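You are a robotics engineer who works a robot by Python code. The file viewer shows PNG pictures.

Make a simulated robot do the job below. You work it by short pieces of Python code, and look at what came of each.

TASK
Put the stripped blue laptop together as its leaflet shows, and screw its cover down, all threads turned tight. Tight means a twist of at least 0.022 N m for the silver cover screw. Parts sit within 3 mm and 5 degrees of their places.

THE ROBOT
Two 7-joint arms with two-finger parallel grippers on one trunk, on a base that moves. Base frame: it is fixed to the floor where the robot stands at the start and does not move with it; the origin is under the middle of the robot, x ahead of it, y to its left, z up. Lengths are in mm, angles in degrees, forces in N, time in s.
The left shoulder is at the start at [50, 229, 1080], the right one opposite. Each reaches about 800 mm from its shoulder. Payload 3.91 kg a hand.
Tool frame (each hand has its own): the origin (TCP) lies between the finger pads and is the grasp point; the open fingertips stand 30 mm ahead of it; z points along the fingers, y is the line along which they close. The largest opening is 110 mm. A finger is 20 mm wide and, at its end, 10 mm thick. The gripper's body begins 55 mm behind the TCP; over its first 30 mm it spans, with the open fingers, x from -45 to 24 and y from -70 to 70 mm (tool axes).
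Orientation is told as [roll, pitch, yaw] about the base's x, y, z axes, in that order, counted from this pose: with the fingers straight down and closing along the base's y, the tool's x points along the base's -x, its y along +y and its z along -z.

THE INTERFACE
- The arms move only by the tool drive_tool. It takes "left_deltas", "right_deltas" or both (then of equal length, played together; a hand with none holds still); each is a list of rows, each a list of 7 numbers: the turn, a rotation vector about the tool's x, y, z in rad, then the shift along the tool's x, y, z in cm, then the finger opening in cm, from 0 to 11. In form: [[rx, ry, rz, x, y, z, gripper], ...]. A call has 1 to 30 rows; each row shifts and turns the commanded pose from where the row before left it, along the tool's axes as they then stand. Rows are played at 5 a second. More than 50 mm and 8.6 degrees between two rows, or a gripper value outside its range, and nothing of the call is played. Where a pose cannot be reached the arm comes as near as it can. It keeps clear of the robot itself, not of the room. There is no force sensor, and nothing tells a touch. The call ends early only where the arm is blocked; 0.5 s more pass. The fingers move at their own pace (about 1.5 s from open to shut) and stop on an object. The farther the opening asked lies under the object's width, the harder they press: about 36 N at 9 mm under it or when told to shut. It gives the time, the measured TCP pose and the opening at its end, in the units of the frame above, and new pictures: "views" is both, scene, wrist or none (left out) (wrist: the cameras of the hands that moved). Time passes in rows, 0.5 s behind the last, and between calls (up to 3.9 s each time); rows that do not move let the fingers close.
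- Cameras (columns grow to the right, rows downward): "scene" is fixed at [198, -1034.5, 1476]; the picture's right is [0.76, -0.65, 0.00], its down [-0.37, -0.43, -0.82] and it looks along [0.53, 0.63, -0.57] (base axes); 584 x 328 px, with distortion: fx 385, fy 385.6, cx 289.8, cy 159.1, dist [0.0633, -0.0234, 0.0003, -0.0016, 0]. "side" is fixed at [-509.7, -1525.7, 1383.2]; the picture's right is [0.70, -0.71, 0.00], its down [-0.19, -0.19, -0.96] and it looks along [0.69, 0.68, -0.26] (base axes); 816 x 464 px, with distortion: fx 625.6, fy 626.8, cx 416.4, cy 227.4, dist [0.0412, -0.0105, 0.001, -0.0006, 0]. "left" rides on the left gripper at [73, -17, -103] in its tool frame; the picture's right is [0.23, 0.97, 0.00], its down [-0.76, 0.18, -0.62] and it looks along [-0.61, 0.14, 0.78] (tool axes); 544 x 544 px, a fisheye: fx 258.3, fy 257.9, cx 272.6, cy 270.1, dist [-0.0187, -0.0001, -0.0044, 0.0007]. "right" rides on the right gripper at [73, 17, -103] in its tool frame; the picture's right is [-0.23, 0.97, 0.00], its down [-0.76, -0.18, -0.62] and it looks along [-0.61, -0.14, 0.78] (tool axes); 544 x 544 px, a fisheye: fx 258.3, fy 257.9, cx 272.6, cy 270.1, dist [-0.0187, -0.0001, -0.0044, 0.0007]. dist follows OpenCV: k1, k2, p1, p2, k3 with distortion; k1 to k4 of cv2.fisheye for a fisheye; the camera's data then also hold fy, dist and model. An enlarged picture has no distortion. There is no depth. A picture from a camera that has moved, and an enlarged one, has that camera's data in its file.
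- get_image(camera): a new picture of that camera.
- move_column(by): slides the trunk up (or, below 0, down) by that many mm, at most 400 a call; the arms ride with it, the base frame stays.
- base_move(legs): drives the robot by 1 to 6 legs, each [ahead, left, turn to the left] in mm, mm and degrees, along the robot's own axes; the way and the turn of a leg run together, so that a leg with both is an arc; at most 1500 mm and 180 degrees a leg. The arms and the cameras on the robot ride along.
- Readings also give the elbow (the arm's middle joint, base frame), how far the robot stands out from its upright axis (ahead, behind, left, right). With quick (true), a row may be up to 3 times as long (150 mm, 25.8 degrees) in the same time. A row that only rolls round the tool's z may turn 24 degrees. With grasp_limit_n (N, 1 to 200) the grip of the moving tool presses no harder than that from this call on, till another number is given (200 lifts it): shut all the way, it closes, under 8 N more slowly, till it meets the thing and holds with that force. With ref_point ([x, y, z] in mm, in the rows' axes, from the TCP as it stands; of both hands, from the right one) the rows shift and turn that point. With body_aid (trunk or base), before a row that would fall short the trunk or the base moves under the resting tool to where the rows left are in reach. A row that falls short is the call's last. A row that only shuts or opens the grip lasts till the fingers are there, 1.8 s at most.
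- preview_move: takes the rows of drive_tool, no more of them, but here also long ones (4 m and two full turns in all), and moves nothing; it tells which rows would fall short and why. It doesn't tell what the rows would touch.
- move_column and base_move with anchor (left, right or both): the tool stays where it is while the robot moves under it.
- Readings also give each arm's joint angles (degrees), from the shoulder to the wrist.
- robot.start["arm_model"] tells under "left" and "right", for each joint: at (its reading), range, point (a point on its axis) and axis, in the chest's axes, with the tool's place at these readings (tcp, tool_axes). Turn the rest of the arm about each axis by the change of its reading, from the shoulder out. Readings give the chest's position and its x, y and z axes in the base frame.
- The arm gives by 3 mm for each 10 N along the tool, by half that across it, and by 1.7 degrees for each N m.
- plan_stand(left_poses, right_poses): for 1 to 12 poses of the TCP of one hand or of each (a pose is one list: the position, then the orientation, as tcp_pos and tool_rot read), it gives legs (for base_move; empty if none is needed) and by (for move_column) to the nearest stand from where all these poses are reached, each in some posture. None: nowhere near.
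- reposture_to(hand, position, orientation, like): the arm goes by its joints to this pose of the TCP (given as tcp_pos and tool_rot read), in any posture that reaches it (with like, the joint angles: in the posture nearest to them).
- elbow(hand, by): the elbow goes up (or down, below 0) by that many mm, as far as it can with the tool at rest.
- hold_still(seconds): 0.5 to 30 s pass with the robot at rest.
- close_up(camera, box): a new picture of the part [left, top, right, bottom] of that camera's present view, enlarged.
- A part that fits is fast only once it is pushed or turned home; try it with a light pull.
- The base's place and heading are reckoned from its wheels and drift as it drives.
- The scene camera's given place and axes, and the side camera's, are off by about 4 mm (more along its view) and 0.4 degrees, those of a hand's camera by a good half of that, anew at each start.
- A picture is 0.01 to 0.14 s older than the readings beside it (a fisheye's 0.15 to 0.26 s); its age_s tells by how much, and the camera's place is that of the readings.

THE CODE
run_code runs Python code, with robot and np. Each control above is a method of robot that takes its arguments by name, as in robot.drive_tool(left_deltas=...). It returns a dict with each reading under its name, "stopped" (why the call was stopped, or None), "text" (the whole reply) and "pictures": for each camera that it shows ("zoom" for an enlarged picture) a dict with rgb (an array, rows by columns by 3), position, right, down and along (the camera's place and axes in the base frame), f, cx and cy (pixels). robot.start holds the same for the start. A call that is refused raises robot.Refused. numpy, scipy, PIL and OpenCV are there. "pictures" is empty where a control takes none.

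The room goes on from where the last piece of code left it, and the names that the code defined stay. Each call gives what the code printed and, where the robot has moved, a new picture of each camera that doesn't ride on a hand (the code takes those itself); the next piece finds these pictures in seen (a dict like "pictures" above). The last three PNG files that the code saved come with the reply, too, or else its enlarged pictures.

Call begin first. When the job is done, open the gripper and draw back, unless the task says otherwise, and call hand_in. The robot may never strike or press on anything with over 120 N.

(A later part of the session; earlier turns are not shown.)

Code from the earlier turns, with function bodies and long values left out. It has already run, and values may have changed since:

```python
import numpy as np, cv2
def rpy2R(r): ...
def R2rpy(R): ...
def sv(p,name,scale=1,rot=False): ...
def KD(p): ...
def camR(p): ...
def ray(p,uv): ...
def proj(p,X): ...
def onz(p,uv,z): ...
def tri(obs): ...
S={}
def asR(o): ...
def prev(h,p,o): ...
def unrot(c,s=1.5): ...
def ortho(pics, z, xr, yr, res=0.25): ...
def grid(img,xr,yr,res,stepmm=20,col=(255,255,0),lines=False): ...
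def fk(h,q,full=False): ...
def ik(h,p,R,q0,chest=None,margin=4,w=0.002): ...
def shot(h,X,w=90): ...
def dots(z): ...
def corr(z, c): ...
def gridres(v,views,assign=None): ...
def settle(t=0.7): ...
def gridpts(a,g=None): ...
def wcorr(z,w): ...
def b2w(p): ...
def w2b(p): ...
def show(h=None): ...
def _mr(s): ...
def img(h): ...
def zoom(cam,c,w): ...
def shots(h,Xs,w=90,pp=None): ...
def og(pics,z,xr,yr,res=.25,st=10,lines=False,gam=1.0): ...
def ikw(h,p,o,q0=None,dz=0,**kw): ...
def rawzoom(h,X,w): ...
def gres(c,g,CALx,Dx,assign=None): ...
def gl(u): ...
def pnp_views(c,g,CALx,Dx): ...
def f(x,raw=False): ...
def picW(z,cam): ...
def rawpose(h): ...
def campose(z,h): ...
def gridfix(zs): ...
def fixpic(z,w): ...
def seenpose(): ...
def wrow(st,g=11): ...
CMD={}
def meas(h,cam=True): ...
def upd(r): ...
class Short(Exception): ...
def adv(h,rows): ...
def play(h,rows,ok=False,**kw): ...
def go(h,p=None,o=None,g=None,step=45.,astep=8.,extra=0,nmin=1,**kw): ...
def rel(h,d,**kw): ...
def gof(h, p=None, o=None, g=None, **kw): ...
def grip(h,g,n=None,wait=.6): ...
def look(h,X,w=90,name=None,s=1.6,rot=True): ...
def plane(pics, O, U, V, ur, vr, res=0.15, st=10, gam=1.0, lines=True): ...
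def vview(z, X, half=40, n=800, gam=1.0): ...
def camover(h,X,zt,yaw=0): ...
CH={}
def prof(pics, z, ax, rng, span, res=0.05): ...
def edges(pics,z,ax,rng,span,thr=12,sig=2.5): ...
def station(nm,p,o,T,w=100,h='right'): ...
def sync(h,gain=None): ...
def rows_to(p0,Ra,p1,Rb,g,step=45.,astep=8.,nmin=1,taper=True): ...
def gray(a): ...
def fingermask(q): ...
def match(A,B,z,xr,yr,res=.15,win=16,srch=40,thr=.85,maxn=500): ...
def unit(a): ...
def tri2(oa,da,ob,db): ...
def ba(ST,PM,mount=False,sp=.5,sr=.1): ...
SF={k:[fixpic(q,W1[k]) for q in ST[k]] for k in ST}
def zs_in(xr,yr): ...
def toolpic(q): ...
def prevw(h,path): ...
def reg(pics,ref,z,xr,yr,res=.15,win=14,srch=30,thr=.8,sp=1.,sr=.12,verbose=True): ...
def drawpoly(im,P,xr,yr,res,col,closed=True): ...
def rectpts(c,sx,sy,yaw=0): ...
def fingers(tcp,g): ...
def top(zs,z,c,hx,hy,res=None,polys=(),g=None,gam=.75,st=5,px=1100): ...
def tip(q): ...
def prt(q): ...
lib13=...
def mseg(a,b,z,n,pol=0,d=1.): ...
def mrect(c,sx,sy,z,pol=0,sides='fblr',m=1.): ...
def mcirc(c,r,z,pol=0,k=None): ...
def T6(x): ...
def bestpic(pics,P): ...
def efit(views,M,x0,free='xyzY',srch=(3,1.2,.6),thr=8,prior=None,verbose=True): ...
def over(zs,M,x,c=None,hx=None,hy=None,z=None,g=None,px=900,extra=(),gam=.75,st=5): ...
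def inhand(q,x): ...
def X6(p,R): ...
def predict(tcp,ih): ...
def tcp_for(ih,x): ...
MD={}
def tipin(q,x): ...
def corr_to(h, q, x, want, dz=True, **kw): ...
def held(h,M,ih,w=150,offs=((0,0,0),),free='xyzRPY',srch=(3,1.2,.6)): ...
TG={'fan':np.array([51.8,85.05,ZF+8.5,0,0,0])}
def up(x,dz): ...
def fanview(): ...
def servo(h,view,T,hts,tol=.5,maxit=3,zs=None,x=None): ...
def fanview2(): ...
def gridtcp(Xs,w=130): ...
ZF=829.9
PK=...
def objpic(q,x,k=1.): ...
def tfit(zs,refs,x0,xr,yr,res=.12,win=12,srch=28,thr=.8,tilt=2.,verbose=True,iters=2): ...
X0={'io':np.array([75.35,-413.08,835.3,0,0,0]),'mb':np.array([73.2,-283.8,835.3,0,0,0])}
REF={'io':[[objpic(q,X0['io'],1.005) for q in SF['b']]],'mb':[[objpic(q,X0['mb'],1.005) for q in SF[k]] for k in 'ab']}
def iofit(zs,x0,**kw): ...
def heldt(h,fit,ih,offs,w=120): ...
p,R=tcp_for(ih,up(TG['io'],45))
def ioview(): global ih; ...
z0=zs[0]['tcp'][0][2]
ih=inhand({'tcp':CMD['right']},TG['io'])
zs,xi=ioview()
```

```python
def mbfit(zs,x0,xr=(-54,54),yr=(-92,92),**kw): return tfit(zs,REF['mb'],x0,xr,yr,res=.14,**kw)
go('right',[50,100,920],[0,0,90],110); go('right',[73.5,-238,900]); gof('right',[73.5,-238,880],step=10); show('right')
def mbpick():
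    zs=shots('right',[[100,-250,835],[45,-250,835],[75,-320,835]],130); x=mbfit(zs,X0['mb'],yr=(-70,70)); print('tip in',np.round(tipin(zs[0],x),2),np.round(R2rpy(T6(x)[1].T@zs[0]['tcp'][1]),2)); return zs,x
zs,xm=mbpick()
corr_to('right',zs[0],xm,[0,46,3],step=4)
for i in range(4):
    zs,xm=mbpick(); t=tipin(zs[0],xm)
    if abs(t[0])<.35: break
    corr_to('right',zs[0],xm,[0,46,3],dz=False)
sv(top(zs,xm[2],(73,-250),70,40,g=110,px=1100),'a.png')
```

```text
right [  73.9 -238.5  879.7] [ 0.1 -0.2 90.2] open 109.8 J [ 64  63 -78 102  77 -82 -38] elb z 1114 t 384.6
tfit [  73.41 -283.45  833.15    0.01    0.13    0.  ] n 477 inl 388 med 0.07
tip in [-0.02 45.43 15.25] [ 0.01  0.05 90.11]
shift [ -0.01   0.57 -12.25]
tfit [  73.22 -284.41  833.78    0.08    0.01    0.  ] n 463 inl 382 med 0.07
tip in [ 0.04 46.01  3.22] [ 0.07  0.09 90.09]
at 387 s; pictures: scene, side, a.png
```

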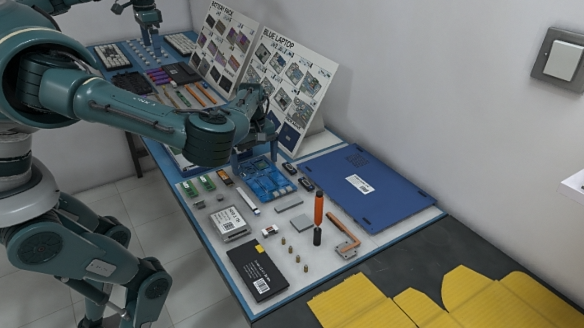

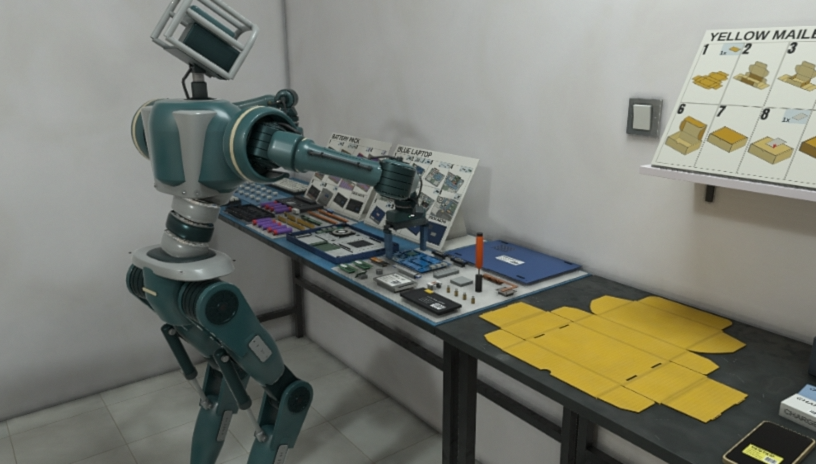

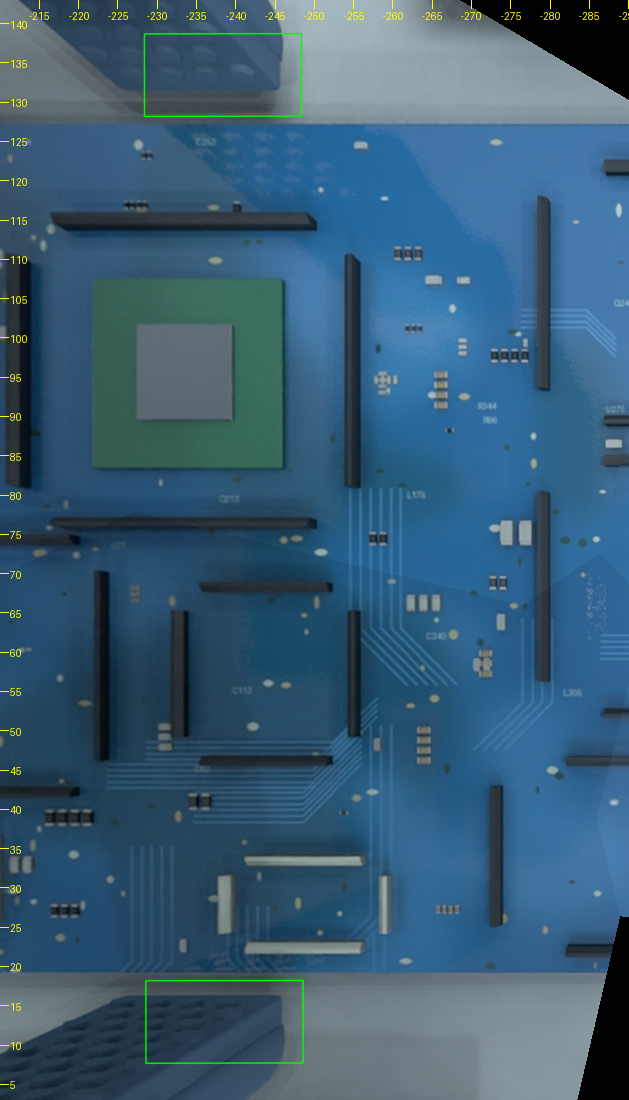

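```python
rel('right',[0,0,-6.2],step=1.5); settle(.6)
zs,xm=mbpick()
t=tipin(zs[0],xm); assert t[2]<-2 and abs(t[0])<1.1
print(grip('right',98,30,wait=1))
zs,xm=mbpick(); ih=inhand(zs[0],xm)
rel('right',[0,0,5],step=1.5); settle(1)
zs,xm,ih=heldt('right',lambda zs,x:mbfit(zs,x,yr=(-70,70)),ih,[(27,35,0),(-27,35,0),(0,-35,0)],130)
settle(3)
zs,xm,ih=heldt('right',lambda zs,x:mbfit(zs,x,yr=(-70,70)),ih,[(27,35,0),(-27,35,0),(0,-35,0)],130)
look('side',[60,-290,840],130,'c',1.2)
```

```text
tfit [  73.72 -283.83  834.28    0.16   -0.02    0.1 ] n 462 inl 380 med 0.07
tip in [-0.51 45.55 -2.83] [ 0.11  0.08 90.08]
107.3
tfit [  73.39 -283.88  834.32    0.19    0.07    0.22] n 461 inl 382 med 0.07
tip in [-0.1  45.71 -2.89] [ 0.02  0.11 89.97]
tfit [  74.6  -283.11  838.15    0.18    0.05    0.17] n 465 inl 381 med 0.07
tip in part [-0.12 45.72 -2.86] open 107.3
tfit [  74.61 -283.11  838.14    0.18    0.06    0.16] n 465 inl 378 med 0.07
tip in part [-0.12 45.72 -2.86] open 107.3
at 395 s; pictures: scene, side, c.png
```

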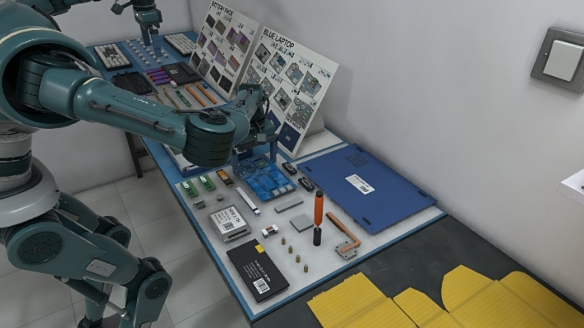

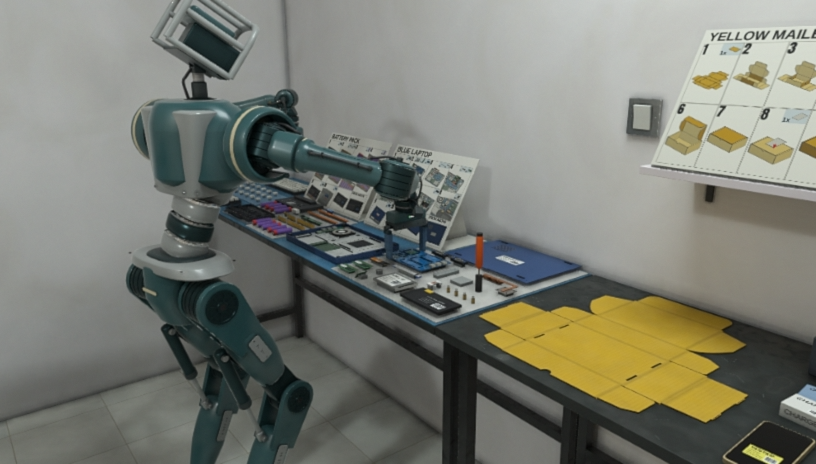

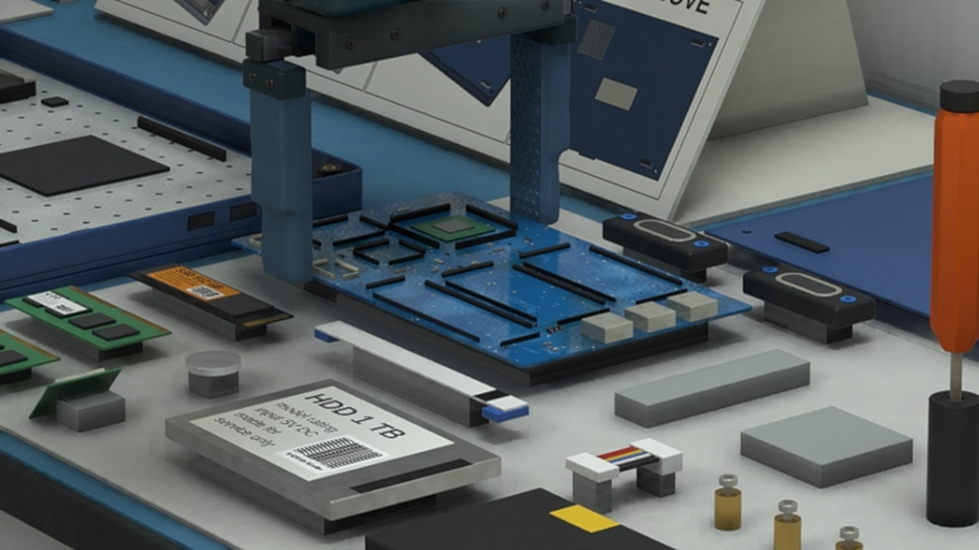

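```python
lib15=r'''
def ribrows(o,c,sx,sy,z0,h,fr,t=1.6,cl=.35,sides='fblr',ch=1.,pol=1,d=1.5):
    rows=[]
    for s in sides:
        ax=0 if s in 'fb' else 1; sg=1 if s in 'bl' else -1; half=(sx,sy)[ax]/2+cl; L=(sy,sx)[ax]*fr/2-1
        cs=[(half,0),(half,h-ch),(half+ch,h),(half+t,h),(half+t,0)]
        cs=[(c[ax]+sg*a,z0+b) for a,b in cs]
        pr=[o[ax]+(a-o[ax])*(o[2]-z0)/(o[2]-b) for a,b in cs]
        for k,n in((int(np.argmin(pr)),-1),(int(np.argmax(pr)),1)):
            a,b=cs[k]; m=c[1-ax]
            rows.append(mseg((a,m-L),(a,m+L),b,(n,0),pol,d) if ax==0 else mseg((m-L,a),(m+L,a),b,(0,n),pol,d))
    return np.vstack(rows)
RIBS={'fan':(64,64,2.8,.8),'io':(100,28,4.8,.5),'mb':(108,184,5.3,.35),'hdd':(70,100,2.8,.8),'bat':(72,144,2.8,.8),'spL':(54,20,2.8,.8),'spR':(54,20,2.8,.8)}
def chmodel(o,use):
    rows=[]
    for u in use:
        k,_,sd=u.partition(':')
        if k=='pad': rows.append(mrect((-62.2,.6),65.2,99.3,ZF,1,sd or 'fblr',3)); continue
        sx,sy,h,fr=RIBS[k]; rows.append(ribrows(o,PK[k],sx,sy,ZF,h,fr,sides=sd or 'fblr'))
    return np.vstack(rows)
def pic_in(q,x):
    return objpic(q,x)
CHX=[np.zeros(6)]
def chfix(zs,use,extra=None,srch=(2.2,1,.5),verbose=True):
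    # refine the camera pose against the shell (the shell's own frame is the work frame)
    M=chmodel(zs[0]['position'],use)
    if extra is not None: M=np.vstack([M,extra])
    o=zs[0]['position'].copy(); M0=M.copy(); M0[:,:3]-=o
    x=efit(zs,M0,np.r_[o,0,0,0],'xyzRPY',srch,thr=20,prior=[1.5,1.5,1.5,.04,.04,.3],verbose=False)
    p,R=T6(x); out=[]
    for q in zs:
        t=objpic(q,x); t['position']=t['position']+o; t['tcp']=(t['tcp'][0]+o,t['tcp'][1]); out.append(t)
    if verbose: print('chfix',np.round(out[0]['position']-o,2),np.round(-x[3:],2),FITQ[0])
    return out
FITQ=['']
'''
lib13=lib13.replace("    if verbose: print('fit'","    FITQ[0]='n %d/%d inl %d med %.2f'%(len(K),len(M)*len(views),(np.abs(e)<.25).sum(),np.median(np.abs(e)))\n    if verbose: print('fit'")
open('lib13.py','w').write(lib13); exec(lib13)
open('lib15.py','w').write(lib15); exec(lib15)
for k,use in(('fan',['fan','io']),('hdd',['hdd:fbl','spL','pad:l']),('bat',['bat:fbr','spR','pad:r']),('mb',['mb','bat:b'])):
    w=gridfix(CH[k]); z_=[fixpic(q,w) for q in CH[k]]; z2=chfix(z_,use)
    if k=='bat': sv(over(z2,chmodel(z2[0]['position'],['bat','spR','pad']),np.zeros(6),z=ZF,px=1100),'a.png')
```

```text
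chfix [ 0.18  1.15 -0.15] [-0.29  0.01  0.02] n 343/416 inl 343 med 0.01
chfix [0.01 0.03 0.65] [ 0.    0.   -0.02] n 429/483 inl 384 med 0.04
chfix [0.03 0.02 0.46] [-0.08  0.   -0.01] n 487/577 inl 486 med 0.02
chfix [ 0.15 -0.16  0.12] [0.   0.01 0.03] n 370/406 inl 370 med 0.00
at 395 s; pictures: a.png
```

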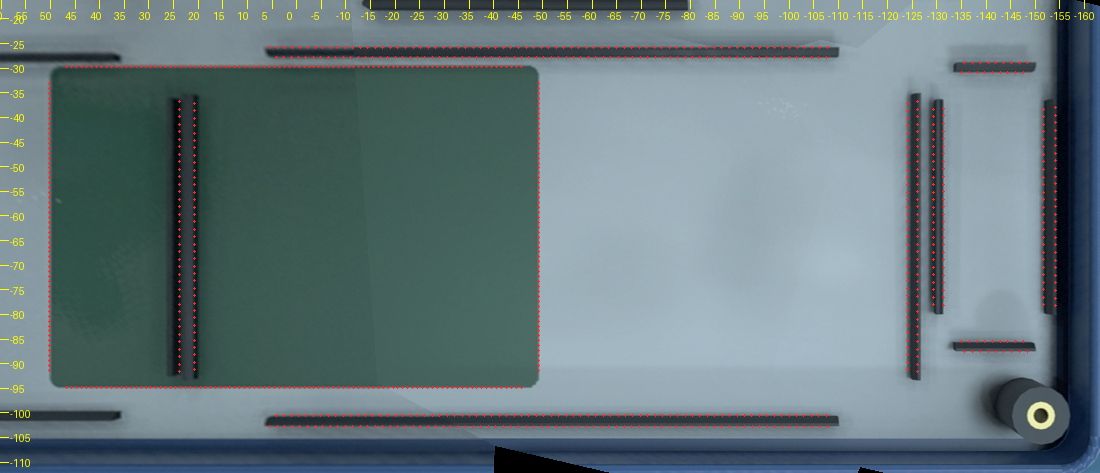

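```python
TG['mb']=np.r_[PK['mb'],833.1,0,0,0]
rel('right',[0,0,35],step=10)
p,R=tcp_for(ih,up(TG['mb'],40)); print(R2rpy(R))
go('right',p,R,step=20)
gof('right',p-[0,0,25],R,step=8); show('right')
def mbview():
    global ih
    pp=img('right'); zs=shots('right',[[65,-20,835],[10,-20,835],[38,-90,835],[-50,-110,830],[-55,-20,830]],125,pp)
    zs=chfix(zs,['bat:bfr','pad:brf','spR:bl','mb:f'])
    x=mbfit(zs[:3],predict(zs[0]['tcp'],ih),yr=(-70,70)); ih=inhand(zs[0],x); print('err',np.round(x-TG['mb'],2)); return zs,x
zs,xm=mbview()
sv(over(zs,chmodel(zs[0]['position'],['bat','spR','pad','mb']),np.zeros(6),z=ZF,px=1100),'a.png')
```

```text
[-0.046  0.079 89.976]
right [ 38.7  -0.5 874.9] [-0.1 -0.1 89.8] open 107.3 J [ 69  27 -83  94  71 -88 -11] elb z 1077 t 402.3
chfix [ 0.08 -0.76  0.65] [-0.02 -0.1  -0.06] n 578/773 inl 564 med 0.04
tfit [ 38.46 -46.76 848.24   0.07  -0.35  -0.22] n 457 inl 372 med 0.07
err [ 0.56  0.44 15.14  0.07 -0.35 -0.22]
at 402 s; pictures: scene, side, a.png
```

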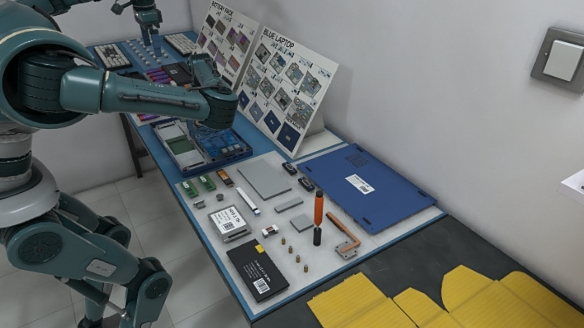

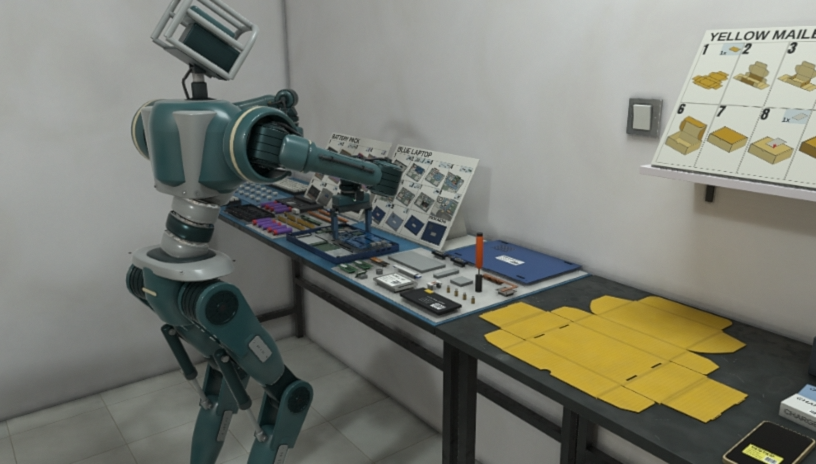

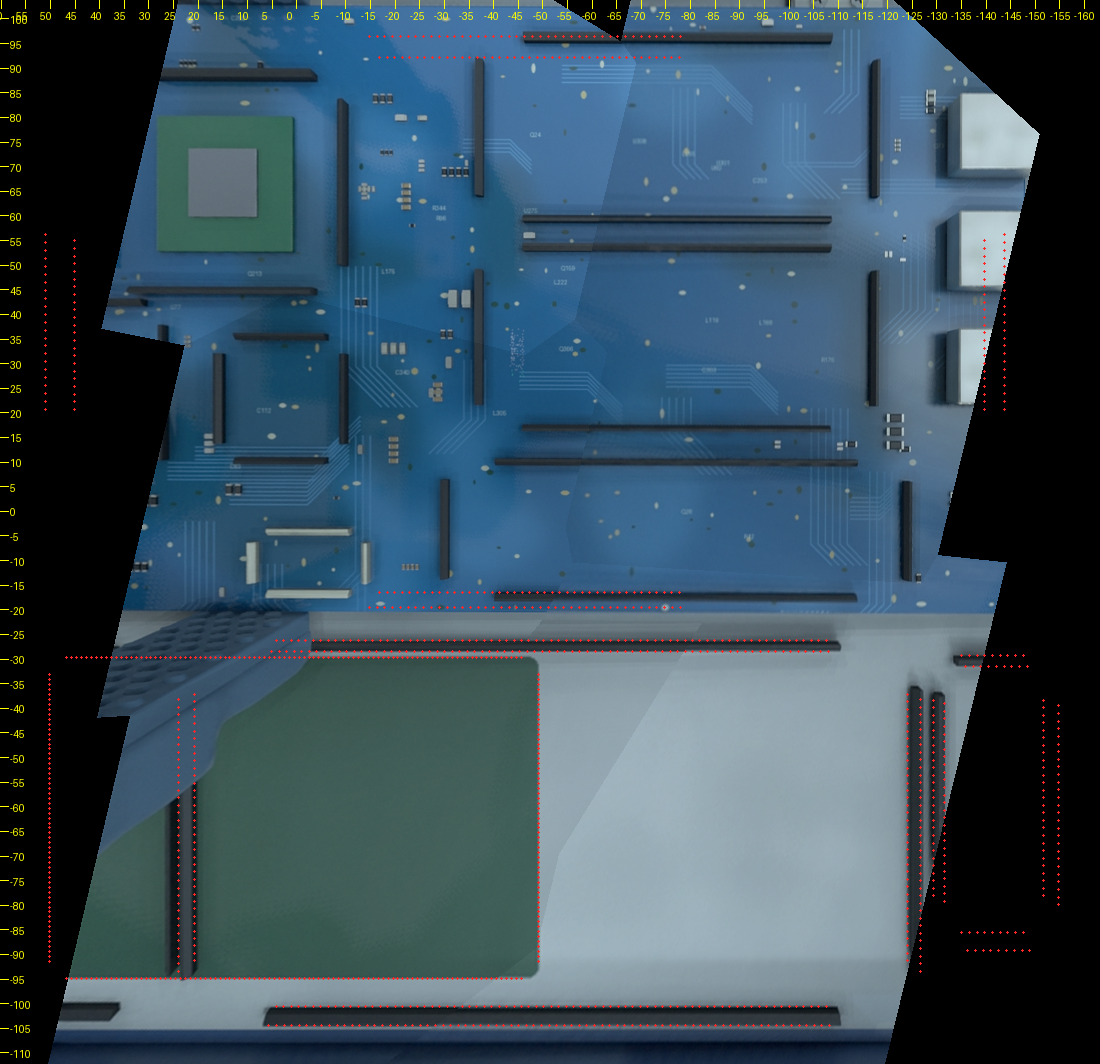

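```python
def mbview():
    global ih
    pp=img('right'); zs=shots('right',[[65,-20,835],[10,-20,835],[38,-90,835],[-50,-110,830],[-55,-20,830]],125,pp)
    zs=chfix(zs,['bat:bfr','pad:brf','spR:bl'])
    x=mbfit(zs[:3],predict(zs[0]['tcp'],ih),yr=(-70,70),iters=1); ih=inhand(zs[0],x); print('err',np.round(x-TG['mb'],2)); return zs,x
zs,xm=servo('right',mbview,TG['mb'],[5.5],tol=.45,maxit=4,zs=zs,x=xm)
zs,xm=servo('right',mbview,TG['mb'],[1.8],maxit=1,zs=zs,x=xm); print(CMD['right'][0],zs[0]['tcp'][0],tipin(zs[0],xm))
sv(top(zs,xm[2],(30,-50),80,100,px=1000),'a.png')
```

```text
chfix [-0.06  0.05 -0.39] [-0.01 -0.15 -0.1 ] n 504/691 inl 499 med 0.03
tfit [ 38.26 -47.15 839.03   0.13  -0.31  -0.27] n 438 inl 342 med 0.07
err [ 0.36  0.05  5.93  0.13 -0.31 -0.27]
chfix [ 1.03 -0.08  0.69] [-0.01 -0.11  0.08] n 500/691 inl 493 med 0.03
tfit [ 38.09 -47.46 835.22   0.1   -0.22  -0.23] n 428 inl 338 med 0.07
err [ 0.19 -0.26  2.12  0.1  -0.22 -0.23]
[ 37.063  -1.431 861.29 ] [ 38.032  -1.733 862.425] [-0.111 45.707 -2.871]
at 406 s; pictures: scene, side, a.png
```

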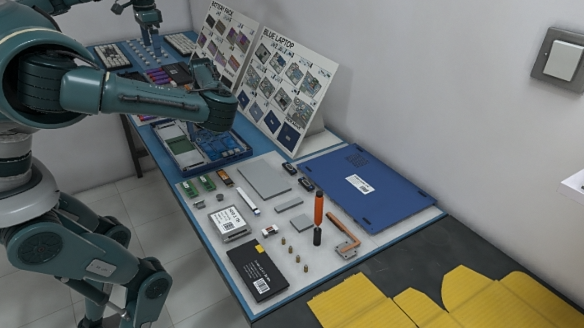

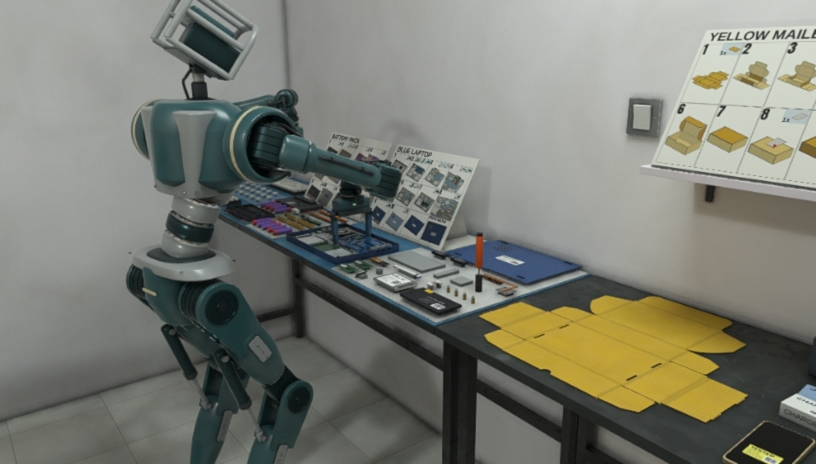

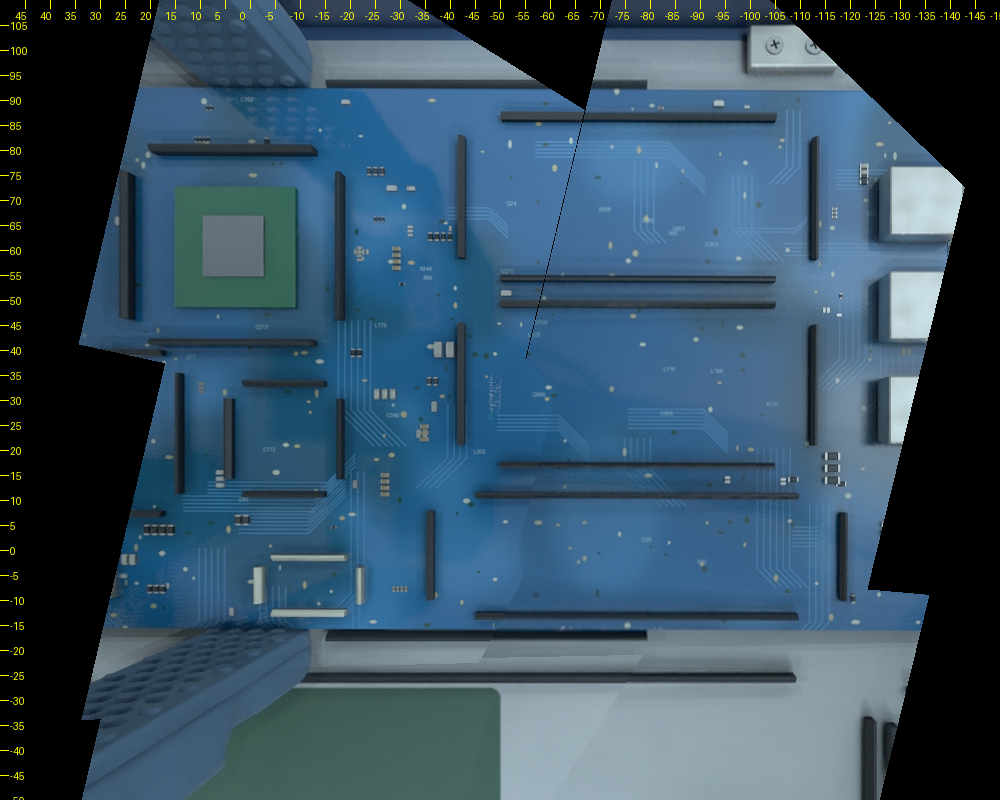

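```python
rel('right',[0,0,-2],step=1); settle(.6); zs,xm=mbview(); print(CMD['right'][0],zs[0]['tcp'][0],tipin(zs[0],xm))
grip('right',110); rel('right',[0,0,18],step=3); settle(.6)
ih=inhand({'tcp':CMD['right']},TG['mb']); zs,xm=mbview()
sv(top(zs,xm[2],(30,-50),80,100,px=700),'a.png')
```

```text
chfix [-0.05 -0.1  -0.26] [-0.05 -0.01 -0.01] n 491/691 inl 487 med 0.04
tfit [ 37.87 -47.2  833.53   0.08  -0.08  -0.23] n 429 inl 342 med 0.07
err [-0.03  0.    0.43  0.08 -0.08 -0.23]
[ 37.063  -1.431 859.29 ] [ 37.923  -1.477 860.793] [-0.113 45.691 -2.799]
chfix [ 0.42 -0.62  0.54] [-0.01 -0.19  0.05] n 562/691 inl 558 med 0.04
tfit [ 37.87 -47.22 833.64   0.16  -0.07  -0.23] n 443 inl 353 med 0.08
err [-0.03 -0.02  0.54  0.16 -0.07 -0.23]
at 411 s; pictures: scene, side, a.png
```

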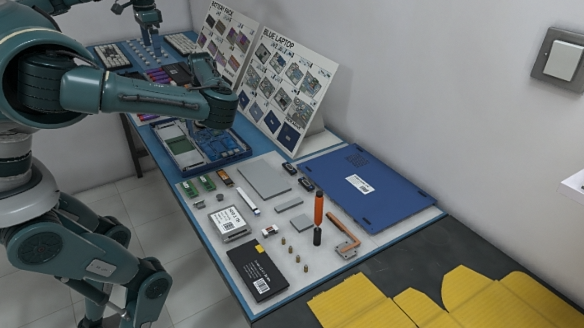

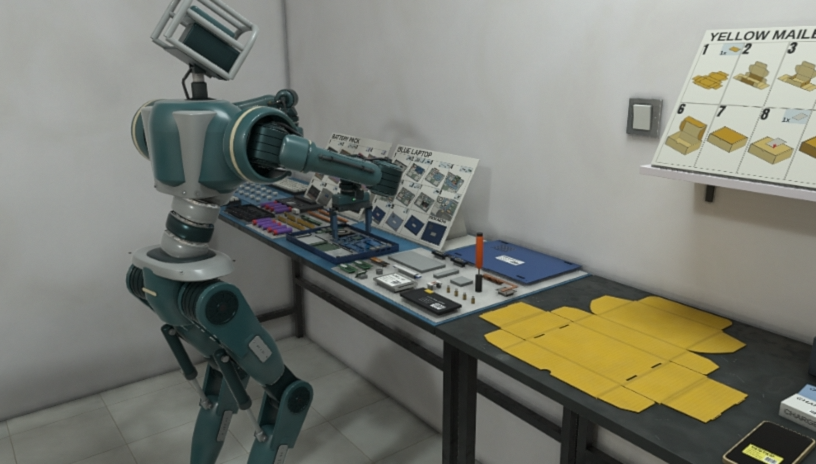

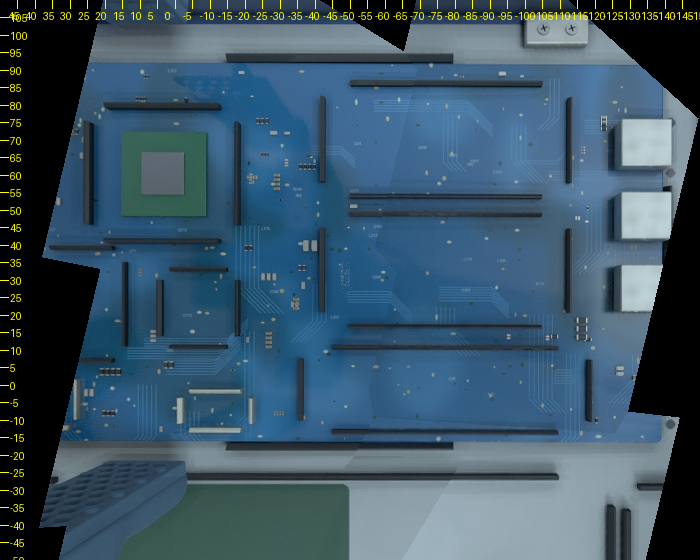

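```python
grip('right',0,10,wait=.5)
off=zs[0]['tcp'][0]-CMD['right'][0]; print(off)
go('right',np.array([33,-58,880])-off); go('right',np.array([33,-58,866])-off,step=4); settle(.5)
def mbloc(Xs,w=125):
    zs=shots('right',Xs,w); x=mbfit(zs,TG['mb'],iters=1); print('tip in',np.round(tipin(zs[0],x),2),'cmd',CMD['right'][0]); return zs,x
zs,xm=mbloc([[50,-90,833],[10,-90,833]])
t=tipin(zs[0],xm); rel('right',[0,0,-t[2]-6],step=1.2); settle(.8)
zs,xm=mbloc([[50,-90,833],[10,-90,833]])
rel('right',[0,0,30],step=6); gof('right',[38,-2,878],g=110); ih=inhand({'tcp':CMD['right']},TG['mb']); zs,xm=mbview()
sv(top(zs,xm[2],(30,-50),80,100,px=400),'a.png')
```

```text
[1.483 0.231 1.06 ]
tfit [ 36.97 -47.76 833.38  -0.08   0.14  -0.16] n 247 inl 209 med 0.05
tip in [ -5.29 -11.26   2.71] cmd [ 31.517 -58.231 864.94 ]
tfit [ 37.23 -47.5  832.41  -0.05   0.01  -0.3 ] n 236 inl 202 med 0.05
tip in [ -4.65 -10.64  -0.59] cmd [ 31.517 -58.231 856.23 ]
chfix [0.94 0.42 0.1 ] [-0.01 -0.12  0.01] n 558/691 inl 557 med 0.04
tfit [ 37.86 -47.2  833.47   0.08  -0.15  -0.22] n 440 inl 352 med 0.07
err [-0.04 -0.    0.37  0.08 -0.15 -0.22]
at 428 s; pictures: scene, side, a.png
```

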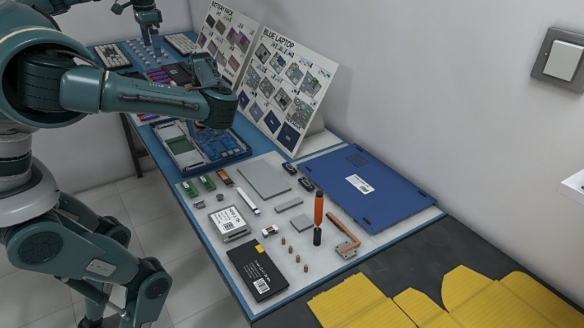

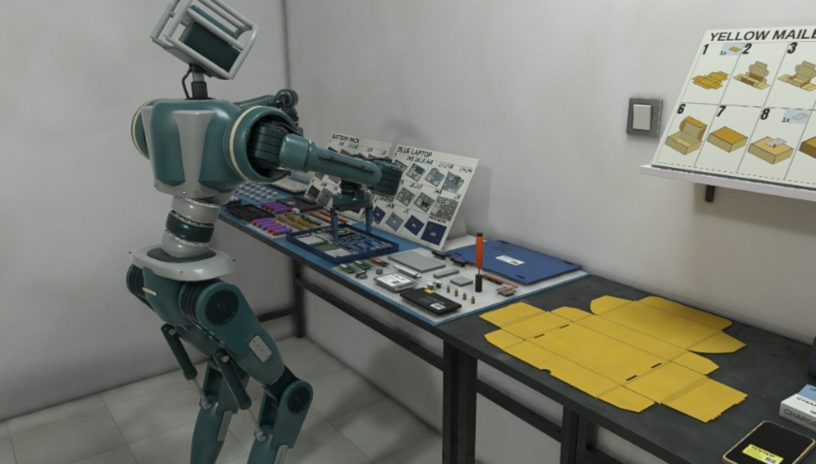

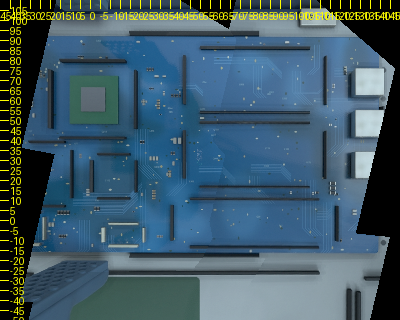

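```python
go('right',[47,-128,880],g=62); settle(.6)
def mbend():
    zs=shots('right',[[50,-105,833],[0,-120,833],[-50,-135,830]],125)
    zs=chfix(zs,['bat:br','spR:blr']); x=mbfit(zs[:2],TG['mb'],iters=1); print('err',np.round(x-TG['mb'],2),'tip in',np.round(tipin(zs[0],x),2)); return zs,x
zs,xm=mbend()
corr_to('right',zs[0],xm,[10,-81,2.8],step=3); zs,xm=mbend()
print(grip('right',40,10,wait=1)); zs,xm=mbend()
rel('right',[0,0,2],step=1); settle(.6); zs,xm=mbend()
rel('right',[0,0,-2],step=1); grip('right',62); rel('right',[0,0,30],step=6)
sv(top(zs,xm[2],(20,-120),80,45,px=500),'a.png')
```

```text
chfix [ 2.86 -1.66  4.47] [-0.    0.   -0.03] n 188/350 inl 143 med 0.05
tfit [ 39.79 -48.92 838.09   0.03   0.14  -0.22] n 248 inl 202 med 0.06
err [ 1.89 -1.72  4.99  0.03  0.14 -0.22] tip in [ 11.22 -81.39  17.42]
shift [ -1.25   0.41 -14.62]
chfix [ 4.17 -2.19  4.58] [0.   0.   0.03] n 223/350 inl 171 med 0.06
tfit [ 40.31 -49.6  838.84  -0.     0.17  -0.23] n 153 inl 108 med 0.06
err [ 2.41 -2.4   5.74 -0.    0.17 -0.23] tip in [ 10.12 -79.69   2.99]
52.8
chfix [ 4.05 -2.12  4.46] [0.   0.   0.05] n 240/350 inl 190 med 0.06
tfit [ 40.19 -49.48 838.93   0.13   0.13  -0.17] n 152 inl 115 med 0.05
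err [ 2.29 -2.28  5.83  0.13  0.13 -0.17] tip in [  9.91 -79.68   2.96]
chfix [ 4.14 -2.14  4.58] [0.   0.   0.06] n 242/350 inl 190 med 0.07
tfit [ 40.21 -49.53 839.03   0.12   0.13  -0.18] n 151 inl 115 med 0.05
err [ 2.31 -2.33  5.93  0.12  0.13 -0.18] tip in [  9.88 -79.67   2.96]
at 440 s; pictures: scene, side, a.png
```

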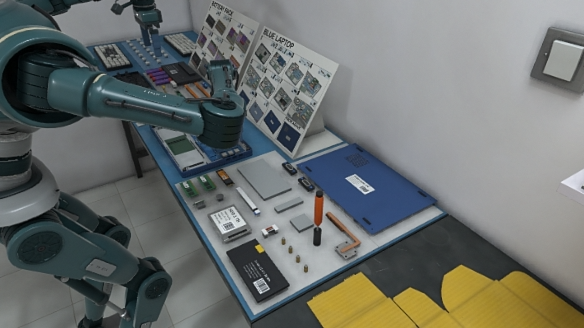

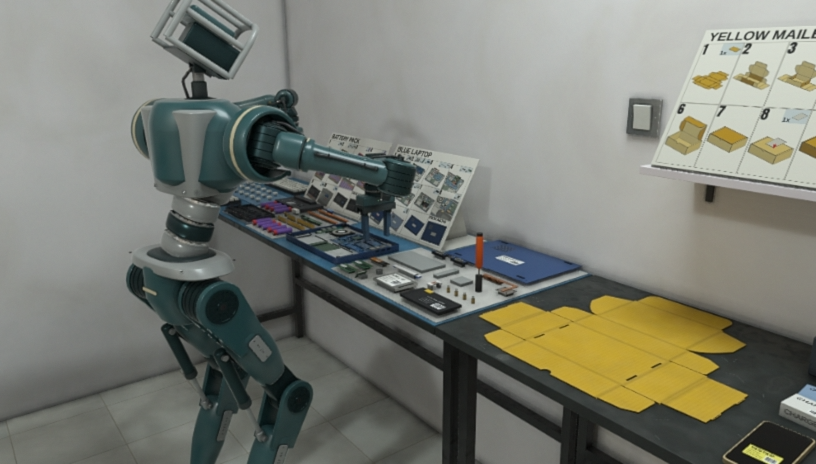

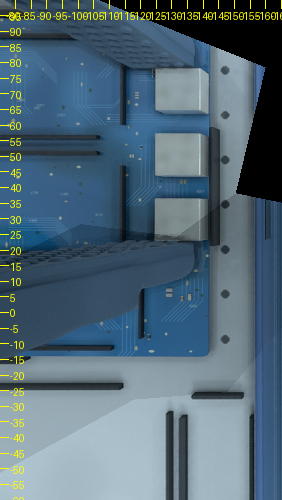

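```python
lib13=lib13.replace("s=least_squares(lambda v:np.r_[f(v),(v-np.array(x0,float)[idx])/pr[idx]*.3],x[idx],loss='cauchy',f_scale=max(.12,sr/5)); x[idx]=s.x",
 "cs=max(.12,sr/5); rob=lambda r:np.sign(r)*cs*np.sqrt(np.log1p((r/cs)**2)); s=least_squares(lambda v:np.r_[rob(f(v)),(v-np.array(x0,float)[idx])/pr[idx]*.3],x[idx]); x[idx]=s.x")
open('lib13.py','w').write(lib13); exec(lib13)
for q,k in ((SF['f'],'f'),(SF['b'],'b')): print(q[0]['position'])
a=np.vstack([og(SF[k],838.3,(-22,6),(-415,-285),.095,5,gam=.8) for k in 'fbe']); sv(a,'a.png')
mo=REF['mb'][0]
print('mb sock',edges(mo,0,0,(-54,-30),(79,84),25),edges(mo,0,1,(70,90),(-46,-38),25),mo[0]['position'])
io=REF['io'][0]
print('io sock',edges(io,0,0,(-52,-30),(-5,0),25),edges(io,0,1,(-11,7),(-45,-39),25),io[0]['position'])
gof('right',[-5,-330,900],[0,0,90],30); show('right')
zs=shots('right',[[-8,-305,836],[-8,-395,836]],80)
sv(np.hstack([vview(zs[0],[-8,-305,836],22,700),vview(zs[1],[-8,-395,836],22,700)]),'b.png')
```

```text
[ -53.235 -232.339 1054.823]
[  55.912 -371.127 1055.434]
mb sock [(-53.85, -53), (-50.7, 273), (-50.2, -93), (-49.4, -178), (-34.65, 227), (-33.4, -266), (-31.0, -50), (-30.3, 99)] [(72.0, 48), (72.6, -55), (74.0, 229), (74.6, -105), (75.2, -128), (76.55, 41), (77.0, -33), (77.85, 38), (78.3, -32), (79.15, 41), (79.6, -42), (85.0, 190), (85.7, 40), (86.3, -256), (86.85, 45)] [-26.884  68.209 220.953]
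io sock [(-50.25, -64), (-49.9, 233), (-49.45, -91), (-48.75, -147), (-48.4, 150), (-35.3, 52), (-34.8, -215), (-34.4, 83)] [(-8.65, 84), (-8.05, -105), (-7.35, -159), (-6.85, 148), (-4.7, 29), (-4.1, -27), (3.0, 62), (3.6, -291), (4.15, 94)] [-19.536  42.163 221.235]
right [  -5.3 -329.9  900.6] [ 0.  -0.1 90.2] open 32.2 J [ 60  86 -77 118  80 -76 -44] elb z 1164 t 442.6
at 443 s; pictures: scene, side, a.png, b.png
```

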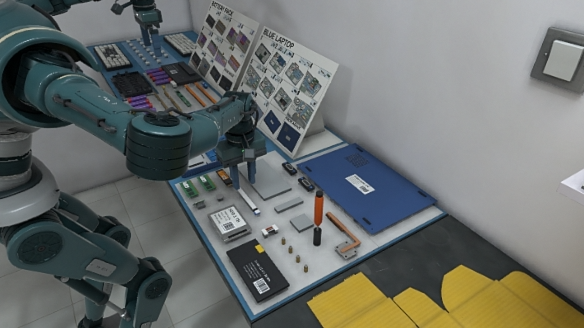

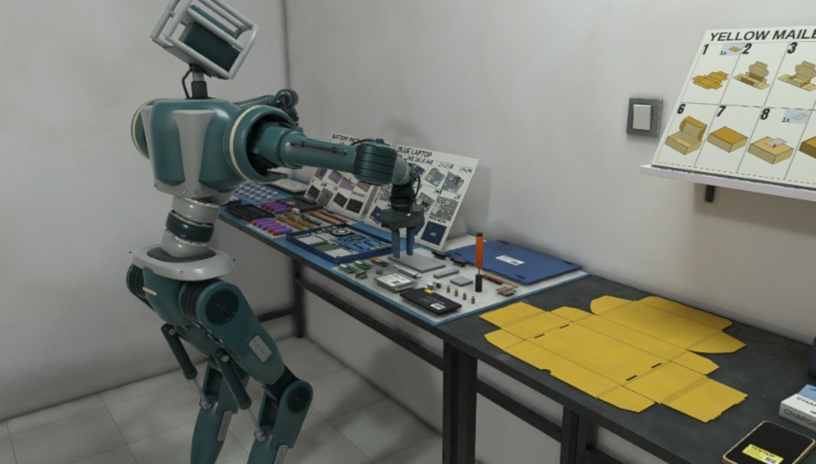

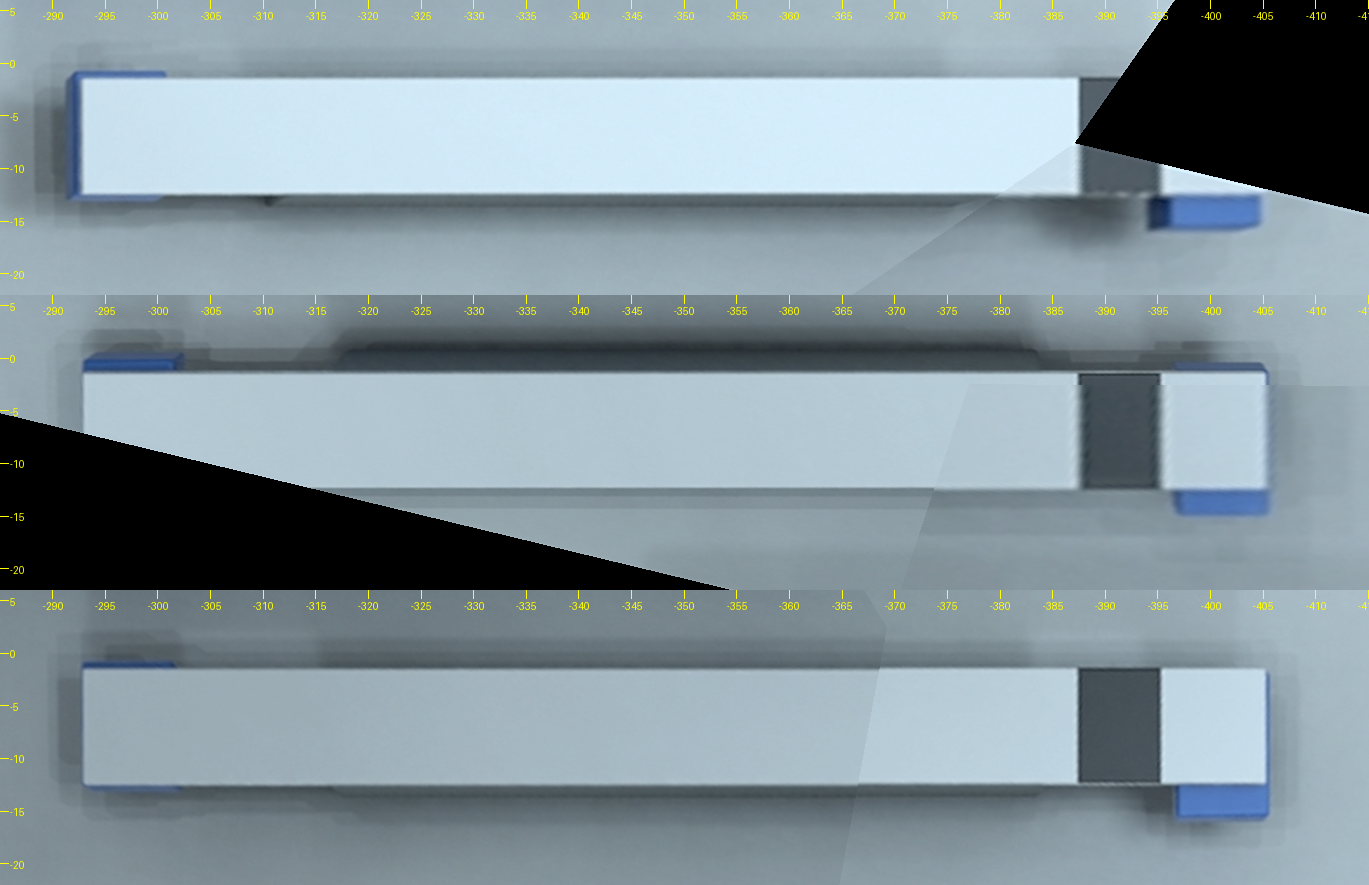

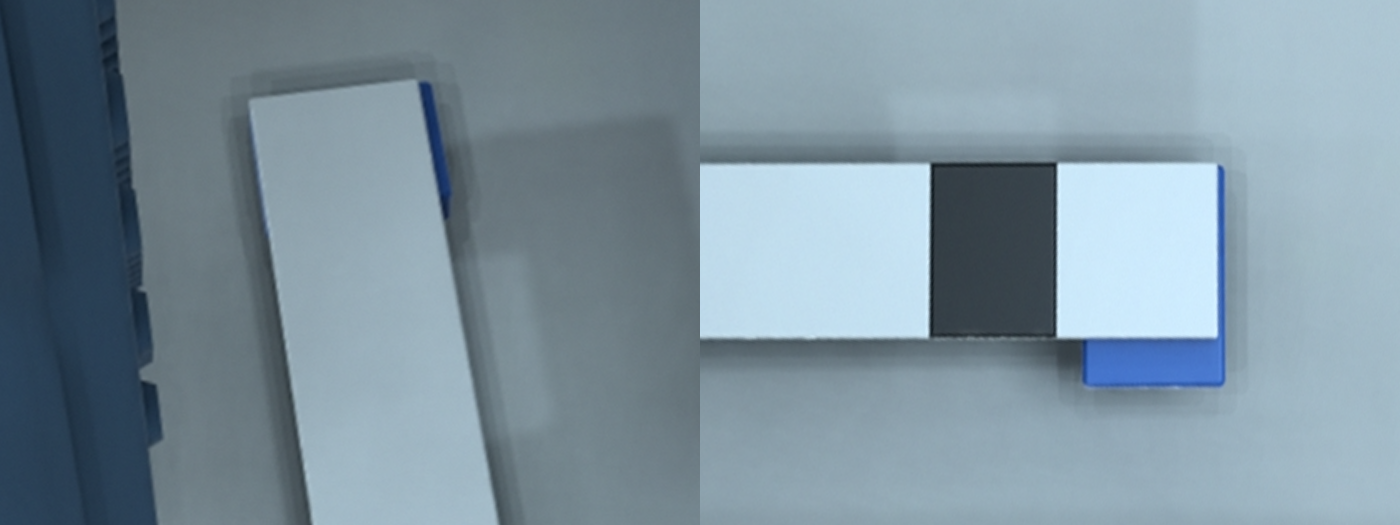

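```python
MD['rib']=np.vstack([mrect((0,0),11.05,112.75,0,-1),mseg((-4.5,-38.7),(4.5,-38.7),0,(0,1),1,.5),mseg((-4.5,-46.6),(4.5,-46.6),0,(0,-1),1,.5)])
MD['rib']=MD['rib'][~((MD['rib'][:,1]<-38)&(MD['rib'][:,1]>-47.2)&(MD['rib'][:,4]==0))]
X0['rib']=np.array([-6.9,-349,837.5,0,0,0])
efit([SF[k] for k in 'bef'],MD['rib'],X0['rib'])
def partview(key,x0,offs,w=100,free='xyzY',srch=(2.5,1,.5),prior=None,h='right'):
    p,R=T6(x0); zs=shots(h,[p+R@np.array(o,float) for o in offs],w); x=efit(zs,MD[key],x0,free,srch,prior=prior)
    print('  tip in',np.round(tipin(zs[0],x),2),np.round(R2rpy(T6(x)[1].T@zs[0]['tcp'][1]),2),FITQ[0]); return zs,x
RO=[(0,32,0),(0,-32,0)]
gof('right',[-6.9,-349,878],g=24,step=10)
zs,x=partview('rib',X0['rib'],RO,125)
corr_to('right',zs[0],x,[0,0,-3],step=3)
zs,x=partview('rib',x,RO,135)
sv(over(zs,MD['rib'],x,hx=22,hy=65,g=24,px=1300),'a.png')
```

```text
fit [  -6.89 -348.74  838.14    0.      0.      0.03] n 686/768 inl 664 med 0.05
fit [  -7.57 -349.31  836.04    0.      0.     -0.04] n 256/256 inl 247 med 0.00
  tip in [ 0.19  0.17 11.97] [ 0.06 -0.02 90.05] n 256/256 inl 247 med 0.00
shift [ -0.19  -0.17 -14.97]
fit [  -5.93 -348.22  836.48    0.      0.      0.03] n 256/256 inl 247 med 0.01
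  tip in [-0.04  0.77 -3.33] [ 0.09 -0.14 90.  ] n 256/256 inl 247 med 0.01
at 448 s; pictures: scene, side, a.png
```

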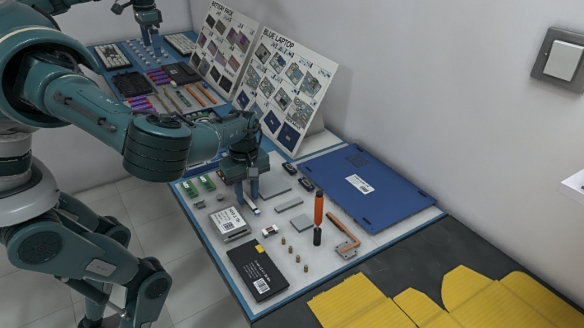

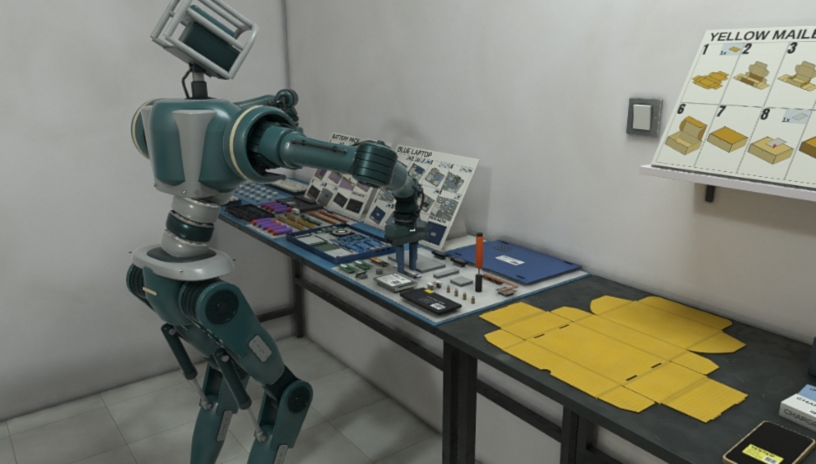

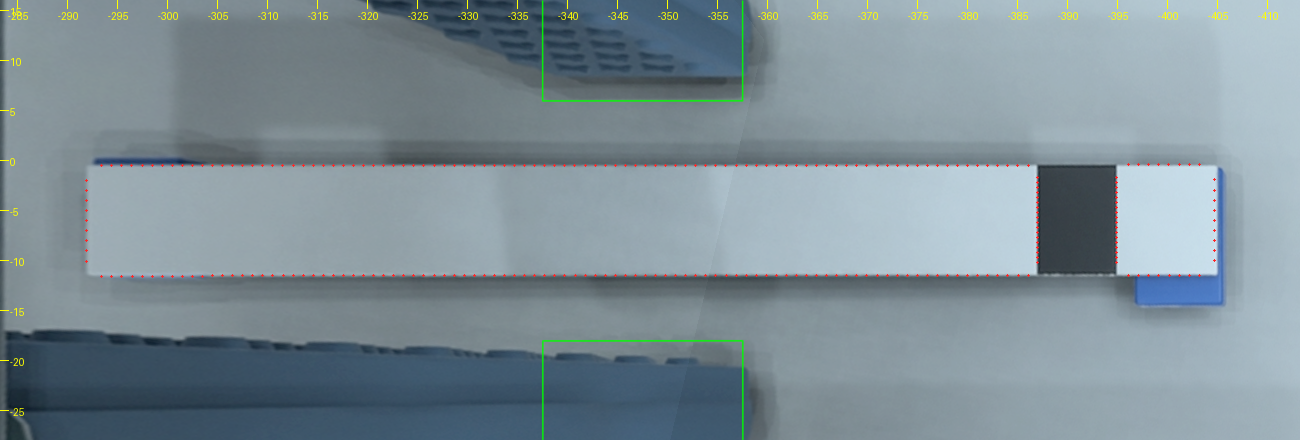

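```python
lib16=r'''
def refix(zs,xs,xt):
    # the thing seen at xs is known to stand at xt
    p,R=T6(xs);pt,Rt=T6(xt);dR=Rt@R.T; out=[]
    for q in zs:
        t=dict(q); t['position']=pt+dR@(q['position']-p)
        for k in('right','down','along'): t[k]=dR@q[k]
        t['tcp']=(pt+dR@(q['tcp'][0]-p),dR@q['tcp'][1]); out.append(t)
    return out
def mbfix(zs,xr=(-54,54),yr=(-92,92)):
    x=tfit(zs,REF['mb'],XMB,xr,yr,res=.14,tilt=.15,iters=1,verbose=False,srch=24)
    print('mbfix',np.round(XMB-x,2),end=' '); return refix(zs,x,XMB)
'''
open('lib16.py','w').write(lib16); exec(lib16)
XMB=np.array([37.86,-47.2,833.3,0,0,-.22])
print(grip('right',0,10,wait=1))
zs,x=partview('rib',x,RO,135); ih=inhand(zs[0],x)
rel('right',[0,0,12],step=3); rel('right',[0,0,25],step=15); settle(.6)
zs,x=partview('rib',predict(CMD['right'],ih),RO,135,'xyzRY',prior=[3,3,3,1,1,2]); ih=inhand(zs[0],x)
sv(over(zs,MD['rib'],x,hx=22,hy=65,px=1000),'a.png')
assert abs(tipin(zs[0],x)[2]+3.3)<1.5
TG['rib']=np.array([-2.38,85.5,837.9,0,0,0])
p,R=tcp_for(ih,up(TG['rib'],38)); print(R2rpy(R))
go('right',p,R,step=30); gof('right',p-[0,0,30],R,step=8); show('right')
def ribview():
    global ih
    zs=shots('right',[[-2,118,838],[-2,55,838],[15,0,833]],125); zs=mbfix(zs,(-54,10),(0,92))
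    x=efit(zs[:2],MD['rib'],predict(zs[0]['tcp'],ih),'xyzRY',(1,.5),prior=[1,1,.3,.3,1,1],verbose=False); print('err',np.round(x-TG['rib'],2),FITQ[0],np.round(tipin(zs[0],x),2)); return zs,x
zs,x=ribview()
sv(over(zs,MD['rib'],x,hx=25,hy=70,z=833.3,c=(0,85),px=1300),'b.png')
```

```text
10.3
fit [  -5.83 -348.19  836.56    0.      0.      0.04] n 184/256 inl 171 med 0.01
  tip in [-0.14  0.75 -3.4 ] [ 0.09 -0.14 89.98] n 184/256 inl 171 med 0.01
fit [  -6.51 -350.83  874.02   -0.02   -0.05    0.21] n 181/256 inl 167 med 0.04
  tip in [-0.19  0.59 -2.75] [ 0.16 -0.1  89.94] n 181/256 inl 167 med 0.04
[ 0.164 -0.097 89.942]
right [ -1.3  85.5 873.2] [ 0.2 -0.1 90. ] open 10.3 J [ 69  12 -84  86  69 -90  -3] elb z 1071 t 460.6
mbfix [ 1.37  0.71  0.16  0.2  -0.06  0.01] err [ 2.8   0.72  9.1   0.07 -0.1   0.1 ] n 188/256 inl 170 med 0.02 [-0.24  0.63 -2.86]
at 461 s; pictures: scene, side, a.png, b.png
```

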